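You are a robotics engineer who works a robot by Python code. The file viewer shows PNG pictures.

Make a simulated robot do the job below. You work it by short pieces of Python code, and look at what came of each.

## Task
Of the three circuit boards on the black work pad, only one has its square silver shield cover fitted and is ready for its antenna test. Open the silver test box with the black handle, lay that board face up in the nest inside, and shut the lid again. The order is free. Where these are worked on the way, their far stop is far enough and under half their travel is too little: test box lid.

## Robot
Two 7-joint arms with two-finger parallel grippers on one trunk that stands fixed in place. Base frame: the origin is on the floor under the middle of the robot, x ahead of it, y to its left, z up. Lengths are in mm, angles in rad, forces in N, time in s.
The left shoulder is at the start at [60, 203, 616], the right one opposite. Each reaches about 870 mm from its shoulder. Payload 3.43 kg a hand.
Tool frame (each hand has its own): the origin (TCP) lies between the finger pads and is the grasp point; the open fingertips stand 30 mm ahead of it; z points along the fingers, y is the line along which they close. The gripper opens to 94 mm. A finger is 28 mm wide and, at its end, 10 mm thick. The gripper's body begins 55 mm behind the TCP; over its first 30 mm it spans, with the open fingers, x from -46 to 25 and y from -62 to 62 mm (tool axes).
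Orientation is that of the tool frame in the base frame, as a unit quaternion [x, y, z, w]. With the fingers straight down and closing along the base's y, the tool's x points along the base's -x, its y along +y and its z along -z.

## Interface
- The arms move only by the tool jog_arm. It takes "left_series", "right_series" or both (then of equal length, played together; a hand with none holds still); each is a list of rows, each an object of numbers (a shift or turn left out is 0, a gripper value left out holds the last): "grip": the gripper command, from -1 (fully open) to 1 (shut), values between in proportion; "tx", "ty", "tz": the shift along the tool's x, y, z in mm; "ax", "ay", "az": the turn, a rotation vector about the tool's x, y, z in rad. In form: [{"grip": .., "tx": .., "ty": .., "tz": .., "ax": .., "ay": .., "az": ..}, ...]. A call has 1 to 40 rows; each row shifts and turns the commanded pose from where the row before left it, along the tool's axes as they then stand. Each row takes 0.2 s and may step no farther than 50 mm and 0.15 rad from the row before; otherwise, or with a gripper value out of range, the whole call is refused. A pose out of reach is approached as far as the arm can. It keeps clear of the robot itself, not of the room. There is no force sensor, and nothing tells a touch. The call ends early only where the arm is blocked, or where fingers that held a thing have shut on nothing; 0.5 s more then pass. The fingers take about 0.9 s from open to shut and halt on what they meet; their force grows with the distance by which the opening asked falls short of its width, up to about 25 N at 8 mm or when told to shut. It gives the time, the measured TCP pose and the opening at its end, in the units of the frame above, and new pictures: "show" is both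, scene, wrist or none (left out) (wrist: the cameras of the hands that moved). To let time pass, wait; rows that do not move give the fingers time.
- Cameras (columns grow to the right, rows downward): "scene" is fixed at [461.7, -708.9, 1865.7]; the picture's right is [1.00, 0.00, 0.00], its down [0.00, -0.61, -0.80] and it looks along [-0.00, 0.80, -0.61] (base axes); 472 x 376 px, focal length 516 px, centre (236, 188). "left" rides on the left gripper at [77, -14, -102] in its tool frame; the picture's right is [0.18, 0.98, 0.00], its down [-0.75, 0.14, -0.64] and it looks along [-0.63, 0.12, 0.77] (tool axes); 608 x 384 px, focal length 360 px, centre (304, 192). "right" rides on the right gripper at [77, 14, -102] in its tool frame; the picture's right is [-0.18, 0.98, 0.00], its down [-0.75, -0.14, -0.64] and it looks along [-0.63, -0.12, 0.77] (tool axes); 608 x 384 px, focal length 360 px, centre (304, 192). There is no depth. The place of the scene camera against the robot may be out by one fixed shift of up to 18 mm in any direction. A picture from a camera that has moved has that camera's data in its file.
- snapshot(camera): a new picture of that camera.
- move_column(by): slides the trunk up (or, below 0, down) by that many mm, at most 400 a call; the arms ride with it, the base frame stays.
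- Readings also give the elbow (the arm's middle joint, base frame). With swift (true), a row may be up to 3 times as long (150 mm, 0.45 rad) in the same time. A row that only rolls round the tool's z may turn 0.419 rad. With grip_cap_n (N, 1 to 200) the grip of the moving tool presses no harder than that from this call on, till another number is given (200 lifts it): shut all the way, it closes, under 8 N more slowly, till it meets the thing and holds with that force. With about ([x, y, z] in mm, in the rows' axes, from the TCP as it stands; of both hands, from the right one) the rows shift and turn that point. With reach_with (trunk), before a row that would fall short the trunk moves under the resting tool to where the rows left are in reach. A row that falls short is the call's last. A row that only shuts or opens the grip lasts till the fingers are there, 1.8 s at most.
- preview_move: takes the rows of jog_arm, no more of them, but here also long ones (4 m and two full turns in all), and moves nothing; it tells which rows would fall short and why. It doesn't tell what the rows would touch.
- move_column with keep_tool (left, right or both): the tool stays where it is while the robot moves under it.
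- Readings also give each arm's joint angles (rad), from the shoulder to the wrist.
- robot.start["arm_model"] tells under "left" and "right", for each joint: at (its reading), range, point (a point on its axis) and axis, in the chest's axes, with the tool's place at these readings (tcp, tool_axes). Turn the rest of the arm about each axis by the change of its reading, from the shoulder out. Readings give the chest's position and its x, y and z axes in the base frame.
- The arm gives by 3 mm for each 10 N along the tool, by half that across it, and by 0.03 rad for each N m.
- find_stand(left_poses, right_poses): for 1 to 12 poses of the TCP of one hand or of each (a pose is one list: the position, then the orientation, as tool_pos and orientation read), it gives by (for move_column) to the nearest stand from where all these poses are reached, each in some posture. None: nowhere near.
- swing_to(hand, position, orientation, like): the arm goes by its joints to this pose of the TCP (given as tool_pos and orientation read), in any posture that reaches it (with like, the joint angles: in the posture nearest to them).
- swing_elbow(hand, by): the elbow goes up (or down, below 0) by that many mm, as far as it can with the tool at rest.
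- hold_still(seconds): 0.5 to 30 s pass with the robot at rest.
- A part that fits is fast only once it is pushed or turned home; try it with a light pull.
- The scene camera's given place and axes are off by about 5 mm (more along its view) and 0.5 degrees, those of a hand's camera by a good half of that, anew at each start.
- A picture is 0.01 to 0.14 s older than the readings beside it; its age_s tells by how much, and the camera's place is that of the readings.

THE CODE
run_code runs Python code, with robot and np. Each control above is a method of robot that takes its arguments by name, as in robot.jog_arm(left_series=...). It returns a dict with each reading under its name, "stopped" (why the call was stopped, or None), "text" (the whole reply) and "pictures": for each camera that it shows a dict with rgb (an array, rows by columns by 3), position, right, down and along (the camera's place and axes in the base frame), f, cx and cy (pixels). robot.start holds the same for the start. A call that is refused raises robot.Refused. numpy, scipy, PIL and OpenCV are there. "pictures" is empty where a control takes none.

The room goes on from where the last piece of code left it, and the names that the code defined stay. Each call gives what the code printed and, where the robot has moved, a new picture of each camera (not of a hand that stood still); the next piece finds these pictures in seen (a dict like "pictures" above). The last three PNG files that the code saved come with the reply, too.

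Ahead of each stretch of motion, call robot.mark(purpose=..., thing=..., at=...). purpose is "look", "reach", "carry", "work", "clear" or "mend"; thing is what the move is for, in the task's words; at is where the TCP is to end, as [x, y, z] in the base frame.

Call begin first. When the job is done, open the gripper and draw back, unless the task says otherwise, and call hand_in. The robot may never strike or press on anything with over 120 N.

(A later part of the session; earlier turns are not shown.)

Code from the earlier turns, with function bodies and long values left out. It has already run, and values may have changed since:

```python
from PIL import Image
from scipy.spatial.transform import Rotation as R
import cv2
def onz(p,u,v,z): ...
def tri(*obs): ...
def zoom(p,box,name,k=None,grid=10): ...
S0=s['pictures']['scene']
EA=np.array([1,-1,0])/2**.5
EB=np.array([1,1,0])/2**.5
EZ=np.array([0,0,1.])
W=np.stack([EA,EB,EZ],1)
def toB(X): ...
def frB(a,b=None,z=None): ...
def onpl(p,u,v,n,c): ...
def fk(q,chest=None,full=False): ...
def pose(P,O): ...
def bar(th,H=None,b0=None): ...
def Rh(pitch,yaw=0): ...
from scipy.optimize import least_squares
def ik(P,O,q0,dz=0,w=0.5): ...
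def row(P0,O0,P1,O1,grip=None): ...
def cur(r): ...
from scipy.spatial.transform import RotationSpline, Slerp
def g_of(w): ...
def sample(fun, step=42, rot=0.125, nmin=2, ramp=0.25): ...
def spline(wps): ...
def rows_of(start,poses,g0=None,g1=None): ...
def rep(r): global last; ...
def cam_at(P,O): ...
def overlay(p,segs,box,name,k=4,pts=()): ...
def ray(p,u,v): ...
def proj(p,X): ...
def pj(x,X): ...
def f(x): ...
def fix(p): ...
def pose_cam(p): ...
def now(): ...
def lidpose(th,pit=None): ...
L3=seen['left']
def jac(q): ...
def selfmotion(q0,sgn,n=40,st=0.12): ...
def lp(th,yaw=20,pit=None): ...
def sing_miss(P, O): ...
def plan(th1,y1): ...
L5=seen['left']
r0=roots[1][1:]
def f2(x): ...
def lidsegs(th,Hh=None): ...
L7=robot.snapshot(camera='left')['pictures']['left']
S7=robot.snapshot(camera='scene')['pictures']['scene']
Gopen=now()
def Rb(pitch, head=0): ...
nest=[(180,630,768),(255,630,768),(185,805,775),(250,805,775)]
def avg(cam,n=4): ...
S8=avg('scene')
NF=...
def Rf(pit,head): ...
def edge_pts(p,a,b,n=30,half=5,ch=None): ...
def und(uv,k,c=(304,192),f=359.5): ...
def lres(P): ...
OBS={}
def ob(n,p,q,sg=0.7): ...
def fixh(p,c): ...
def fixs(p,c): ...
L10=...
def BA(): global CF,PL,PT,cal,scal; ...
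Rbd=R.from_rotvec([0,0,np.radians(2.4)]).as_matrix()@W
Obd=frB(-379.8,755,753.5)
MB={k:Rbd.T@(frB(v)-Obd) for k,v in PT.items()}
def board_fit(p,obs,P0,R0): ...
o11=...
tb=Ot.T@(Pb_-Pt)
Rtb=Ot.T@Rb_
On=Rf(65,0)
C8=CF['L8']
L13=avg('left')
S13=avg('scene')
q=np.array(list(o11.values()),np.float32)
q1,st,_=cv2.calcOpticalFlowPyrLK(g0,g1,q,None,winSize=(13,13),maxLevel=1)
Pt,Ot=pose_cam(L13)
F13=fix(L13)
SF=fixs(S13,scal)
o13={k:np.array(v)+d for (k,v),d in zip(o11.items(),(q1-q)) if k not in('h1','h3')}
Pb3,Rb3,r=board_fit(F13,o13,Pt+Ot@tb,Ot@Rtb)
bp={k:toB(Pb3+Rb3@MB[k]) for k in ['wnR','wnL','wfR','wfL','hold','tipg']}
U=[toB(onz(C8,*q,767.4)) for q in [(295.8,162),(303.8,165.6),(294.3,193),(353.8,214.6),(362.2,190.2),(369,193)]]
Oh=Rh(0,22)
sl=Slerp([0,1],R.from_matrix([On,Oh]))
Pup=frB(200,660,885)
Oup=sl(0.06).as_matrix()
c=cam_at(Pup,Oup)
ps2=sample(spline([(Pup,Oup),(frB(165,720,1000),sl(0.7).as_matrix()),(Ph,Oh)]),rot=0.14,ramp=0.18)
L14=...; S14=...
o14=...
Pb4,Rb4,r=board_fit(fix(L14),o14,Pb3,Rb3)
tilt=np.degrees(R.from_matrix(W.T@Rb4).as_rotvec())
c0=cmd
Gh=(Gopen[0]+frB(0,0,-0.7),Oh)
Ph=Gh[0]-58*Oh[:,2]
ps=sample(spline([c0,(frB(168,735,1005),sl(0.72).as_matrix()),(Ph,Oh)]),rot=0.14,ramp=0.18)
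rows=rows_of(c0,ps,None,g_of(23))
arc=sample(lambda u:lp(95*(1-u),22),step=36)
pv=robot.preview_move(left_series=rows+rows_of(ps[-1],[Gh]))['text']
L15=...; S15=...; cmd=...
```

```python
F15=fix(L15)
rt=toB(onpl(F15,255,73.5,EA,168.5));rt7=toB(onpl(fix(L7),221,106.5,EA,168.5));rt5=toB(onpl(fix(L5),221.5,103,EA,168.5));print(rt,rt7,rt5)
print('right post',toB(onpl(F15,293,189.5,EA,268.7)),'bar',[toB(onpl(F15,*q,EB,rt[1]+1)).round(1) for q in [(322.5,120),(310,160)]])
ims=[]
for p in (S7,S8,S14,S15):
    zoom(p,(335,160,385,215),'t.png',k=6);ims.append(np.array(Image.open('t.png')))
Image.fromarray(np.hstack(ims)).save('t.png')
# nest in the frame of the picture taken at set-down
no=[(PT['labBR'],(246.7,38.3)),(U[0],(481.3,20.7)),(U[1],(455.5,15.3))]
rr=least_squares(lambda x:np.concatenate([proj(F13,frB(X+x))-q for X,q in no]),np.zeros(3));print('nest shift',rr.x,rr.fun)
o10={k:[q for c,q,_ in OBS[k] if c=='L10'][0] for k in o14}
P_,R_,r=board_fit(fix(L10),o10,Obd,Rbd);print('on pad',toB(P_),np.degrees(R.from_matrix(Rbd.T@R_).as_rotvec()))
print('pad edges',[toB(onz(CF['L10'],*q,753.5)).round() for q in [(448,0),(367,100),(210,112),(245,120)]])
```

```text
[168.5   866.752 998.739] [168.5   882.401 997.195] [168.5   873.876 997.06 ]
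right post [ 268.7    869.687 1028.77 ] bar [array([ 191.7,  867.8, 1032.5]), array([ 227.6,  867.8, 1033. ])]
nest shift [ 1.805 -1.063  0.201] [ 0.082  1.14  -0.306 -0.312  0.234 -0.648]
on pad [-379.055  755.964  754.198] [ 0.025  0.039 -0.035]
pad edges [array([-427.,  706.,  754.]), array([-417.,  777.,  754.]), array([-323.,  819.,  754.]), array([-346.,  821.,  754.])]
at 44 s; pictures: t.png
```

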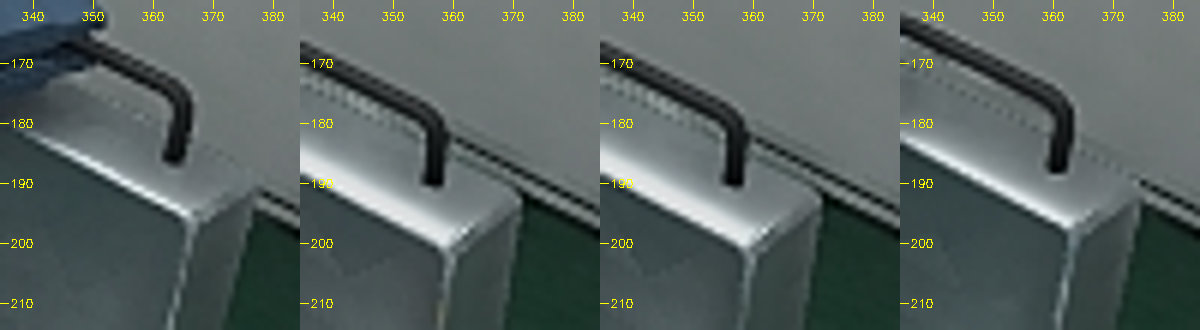

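```python
c0=(cmd[0]+frB(0,-1,-2.2),cmd[1]);aG=198
G=lp(91,22,0)
ps=sample(spline([c0,(c0[0]+14*Oh[:,2]+3*EZ,Oh),G]),step=20)
rows=rows_of(c0,ps)+[dict(),dict(grip=1)]
def closing(u):
    th=91-91.4*u;return lp(th,22,20*(1-max(th,0)/91))
arc=sample(closing,step=30,ramp=0.3)
pv=robot.preview_move(left_series=rows+rows_of(G,arc))['text'];print(len(arc),pv)
if pv.startswith('every'):
    robot.mark(purpose='reach',thing='black handle of the test box lid',at=[float(v) for v in G[0]])
    rep(robot.jog_arm(left_series=rows,grip_cap_n=14));cmd=G;print(toB(cmd[0]),toB(now()[0]))
    L16=robot.snapshot(camera='left')['pictures']['left']
    print([(th,proj(fix(L16),frB(168.5,*bar(th,None,r0))).round()) for th in (90,91,92)])
    print(robot.preview_move(left_series=rows_of(G,arc))['text'])
```

```text
20 every row is in reach
stopped None t 46.6 TCP(bench) [ 193.677  856.377 1033.   ] z [0.377 0.926 0.002] y [ 0.01  -0.007  1.   ] w 9.9 q [0.426, 0.522, 0.604, 0.906, -1.723, 0.424, -0.553] elbow [-75.873 429.285 938.2  ] trunk [-249.0, 1.0]
[ 193.505  855.967 1031.7  ] [ 193.308  856.591 1032.031]
[(90, array([229., 111.])), (91, array([229., 101.])), (92, array([229.,  91.]))]
every row is in reach
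at 47 s; pictures: scene, left
```

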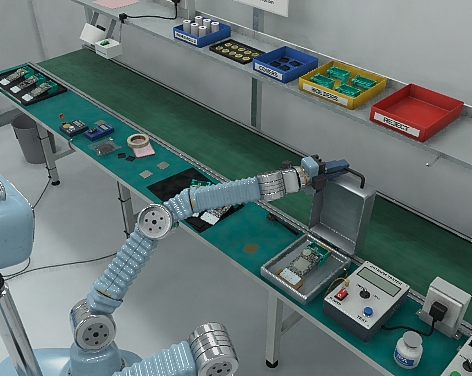

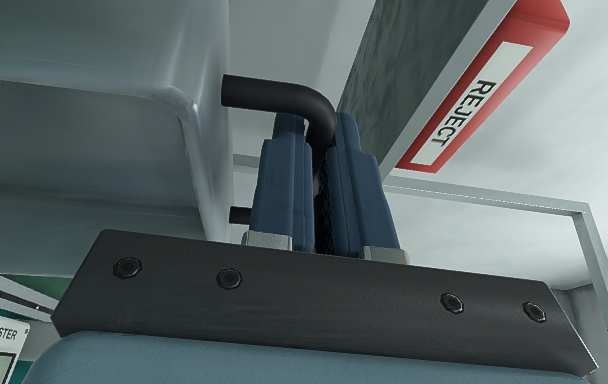

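```python
DEP=15;aG=199.1
def closing(u):
    th=91.65-92.1*u;return lp(th,22,20*(1-max(th,0)/91.65))
print(toB(closing(0)[0]),toB(cmd[0]))
arc=sample(closing,step=30,ramp=0.3);rows=rows_of(cmd,arc)
pv=robot.preview_move(left_series=rows)['text'];print(pv)
if pv.startswith('every'):
    robot.mark(purpose='work',thing='test box lid (shut it)',at=[float(v) for v in arc[-1][0]])
    rep(robot.jog_arm(left_series=rows));cmd=arc[-1];print(toB(cmd[0]),toB(now()[0]))
    L17=avg('left');S17=avg('scene')
    print([(th,proj(fix(L17),frB(168.5,*bar(th,None,r0))).round()) for th in (0,1,2)])
    ims=[]
    for p in (S0,S17):
        overlay(p,lidsegs(0),(250,210,365,315),'t.png',k=6);ims.append(np.array(Image.open('t.png')))
    Image.fromarray(np.hstack(ims)).save('t.png')
    ims=[]
    for p in (L3,L17):
        zoom(p,(180,0,470,220),'u.png',k=2,grid=20);ims.append(np.array(Image.open('u.png')))
    Image.fromarray(np.hstack(ims)).save('u.png')
```

```text
[ 193.481  856.035 1031.268] [ 193.505  855.967 1031.7  ]
every row is in reach
stopped None t 50.9 TCP(bench) [192.969 562.079 818.3  ] z [ 0.379  0.874 -0.304] y [-0.004  0.331  0.944] w 9.9 q [0.354, -0.016, 0.604, 2.264, -2.059, 0.806, 0.614] elbow [-154.998  283.126 1022.1  ] trunk [-249.0, 1.0]
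[193.481 565.186 815.277] [191.862 563.769 816.859]
[(0, array([360.,  50.])), (1, array([370.,  54.])), (2, array([380.,  57.]))]
at 51 s; pictures: scene, left, t.png, u.png
```

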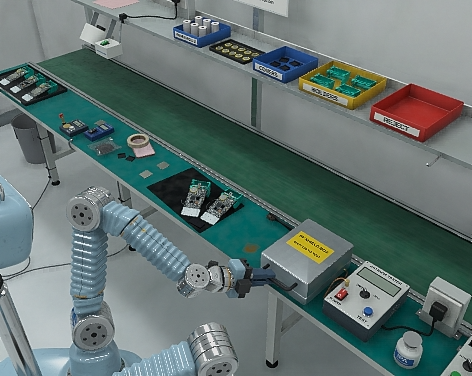

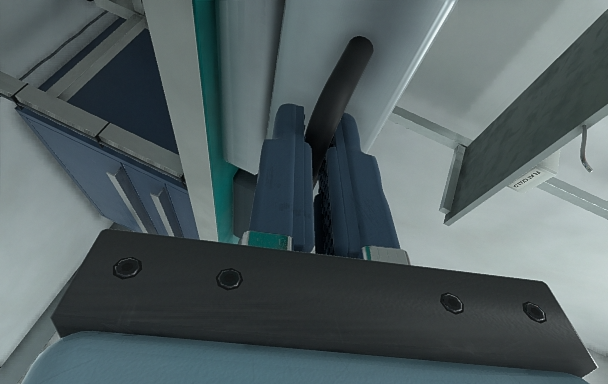

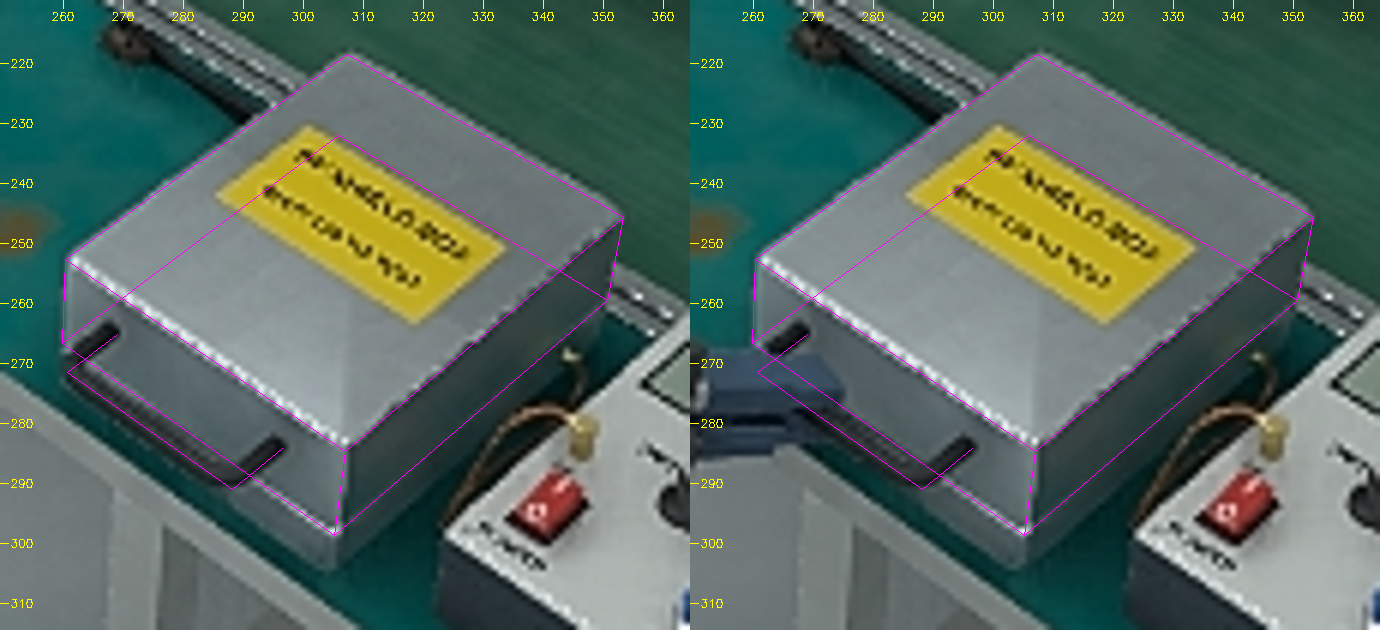

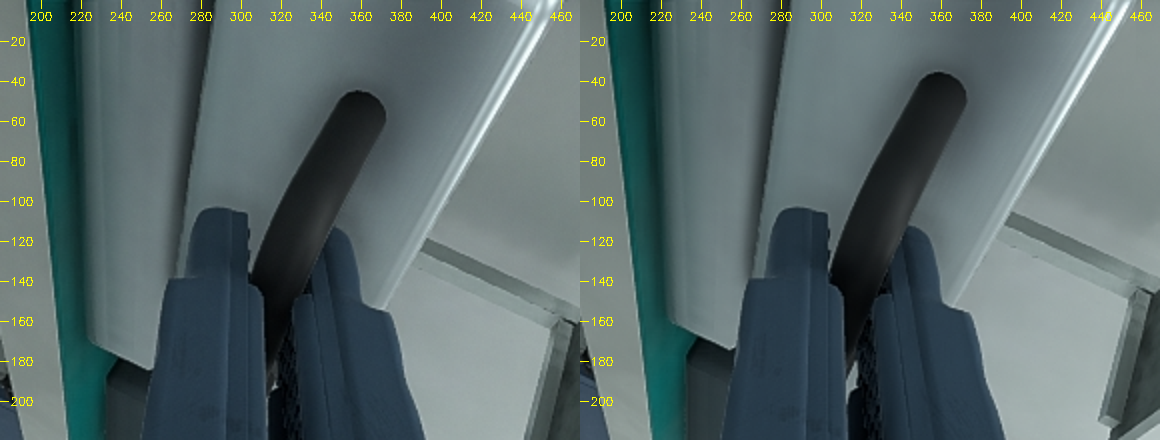

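```python
Oe=cmd[1];Pe=cmd[0]-85*Oe[:,2]+frB(-25,0,25)
ps=sample(spline([cmd,(cmd[0]-40*Oe[:,2],Oe),(Pe,Oe)]),step=24)
rows=rows_of(cmd,ps)
rows[-1]['grip']=-1
rows=[dict(grip=g_of(27))]+rows+[dict(grip=-1)]
pv=robot.preview_move(left_series=rows)['text'];print(len(rows),pv)
if pv.startswith('every'):
    robot.mark(purpose='clear',thing='test box lid',at=[float(v) for v in Pe])
    rep(robot.jog_arm(left_series=rows));cmd=ps[-1]
    S18=avg('scene')
    ims=[]
    for p in (S0,S18):
        zoom(p,(130,140,430,372),'t.png',k=3,grid=0);ims.append(np.array(Image.open('t.png')))
    Image.fromarray(np.vstack(ims)).save('t.png')
    g0=cv2.cvtColor(S0['rgb'],cv2.COLOR_RGB2GRAY);g1=cv2.cvtColor(S18['rgb'],cv2.COLOR_RGB2GRAY)
    q=np.array([(296,283),(310,247),(288,289),(190,212),(198,190),(210,219),(226,200),(341,294),(365,294),(368,311)],np.float32)
    print((cv2.calcOpticalFlowPyrLK(g0,g1,q,None,winSize=(13,13),maxLevel=0)[0]-q).round(2).tolist())
```

```text
9 every row is in reach
stopped None t 53.5 TCP(bench) [137.603 490.732 868.5  ] z [ 0.371  0.872 -0.32 ] y [0.005 0.342 0.94 ] w 93.7 q [0.356, -0.403, 0.646, 2.377, -1.662, 0.628, 0.353] elbow [-205.98   160.443 1021.3  ] trunk [-249.0, 1.0]
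[[0.03999999910593033, -0.03999999910593033], [-0.019999999552965164, -0.009999999776482582], [0.07999999821186066, -0.05999999865889549], [0.019999999552965164, 0.009999999776482582], [-0.029999999329447746, 0.029999999329447746], [0.009999999776482582, 0.03999999910593033], [-0.009999999776482582, -0.0], [0.009999999776482582, -0.009999999776482582], [-0.0, 0.0], [-0.0, -0.0]]
at 54 s; pictures: scene, left, t.png
```

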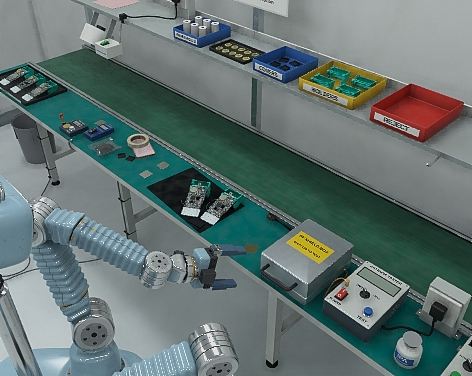

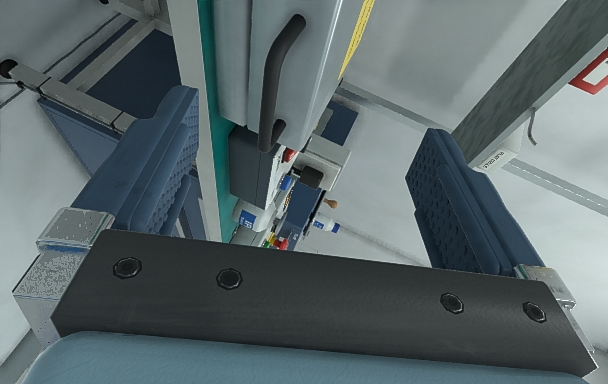

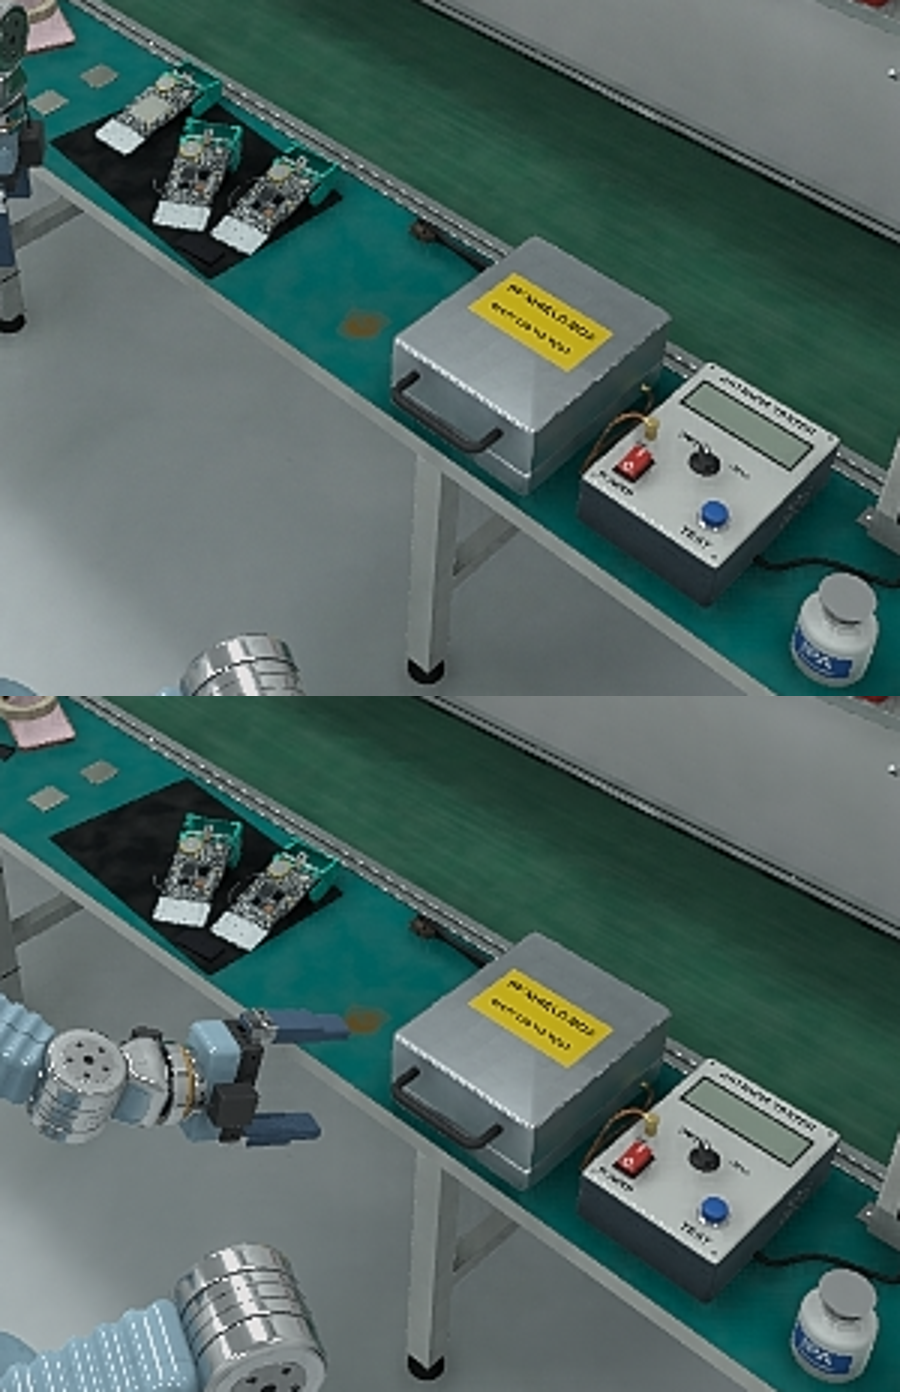

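Request:
hand_in()

```text
Handed in.
```

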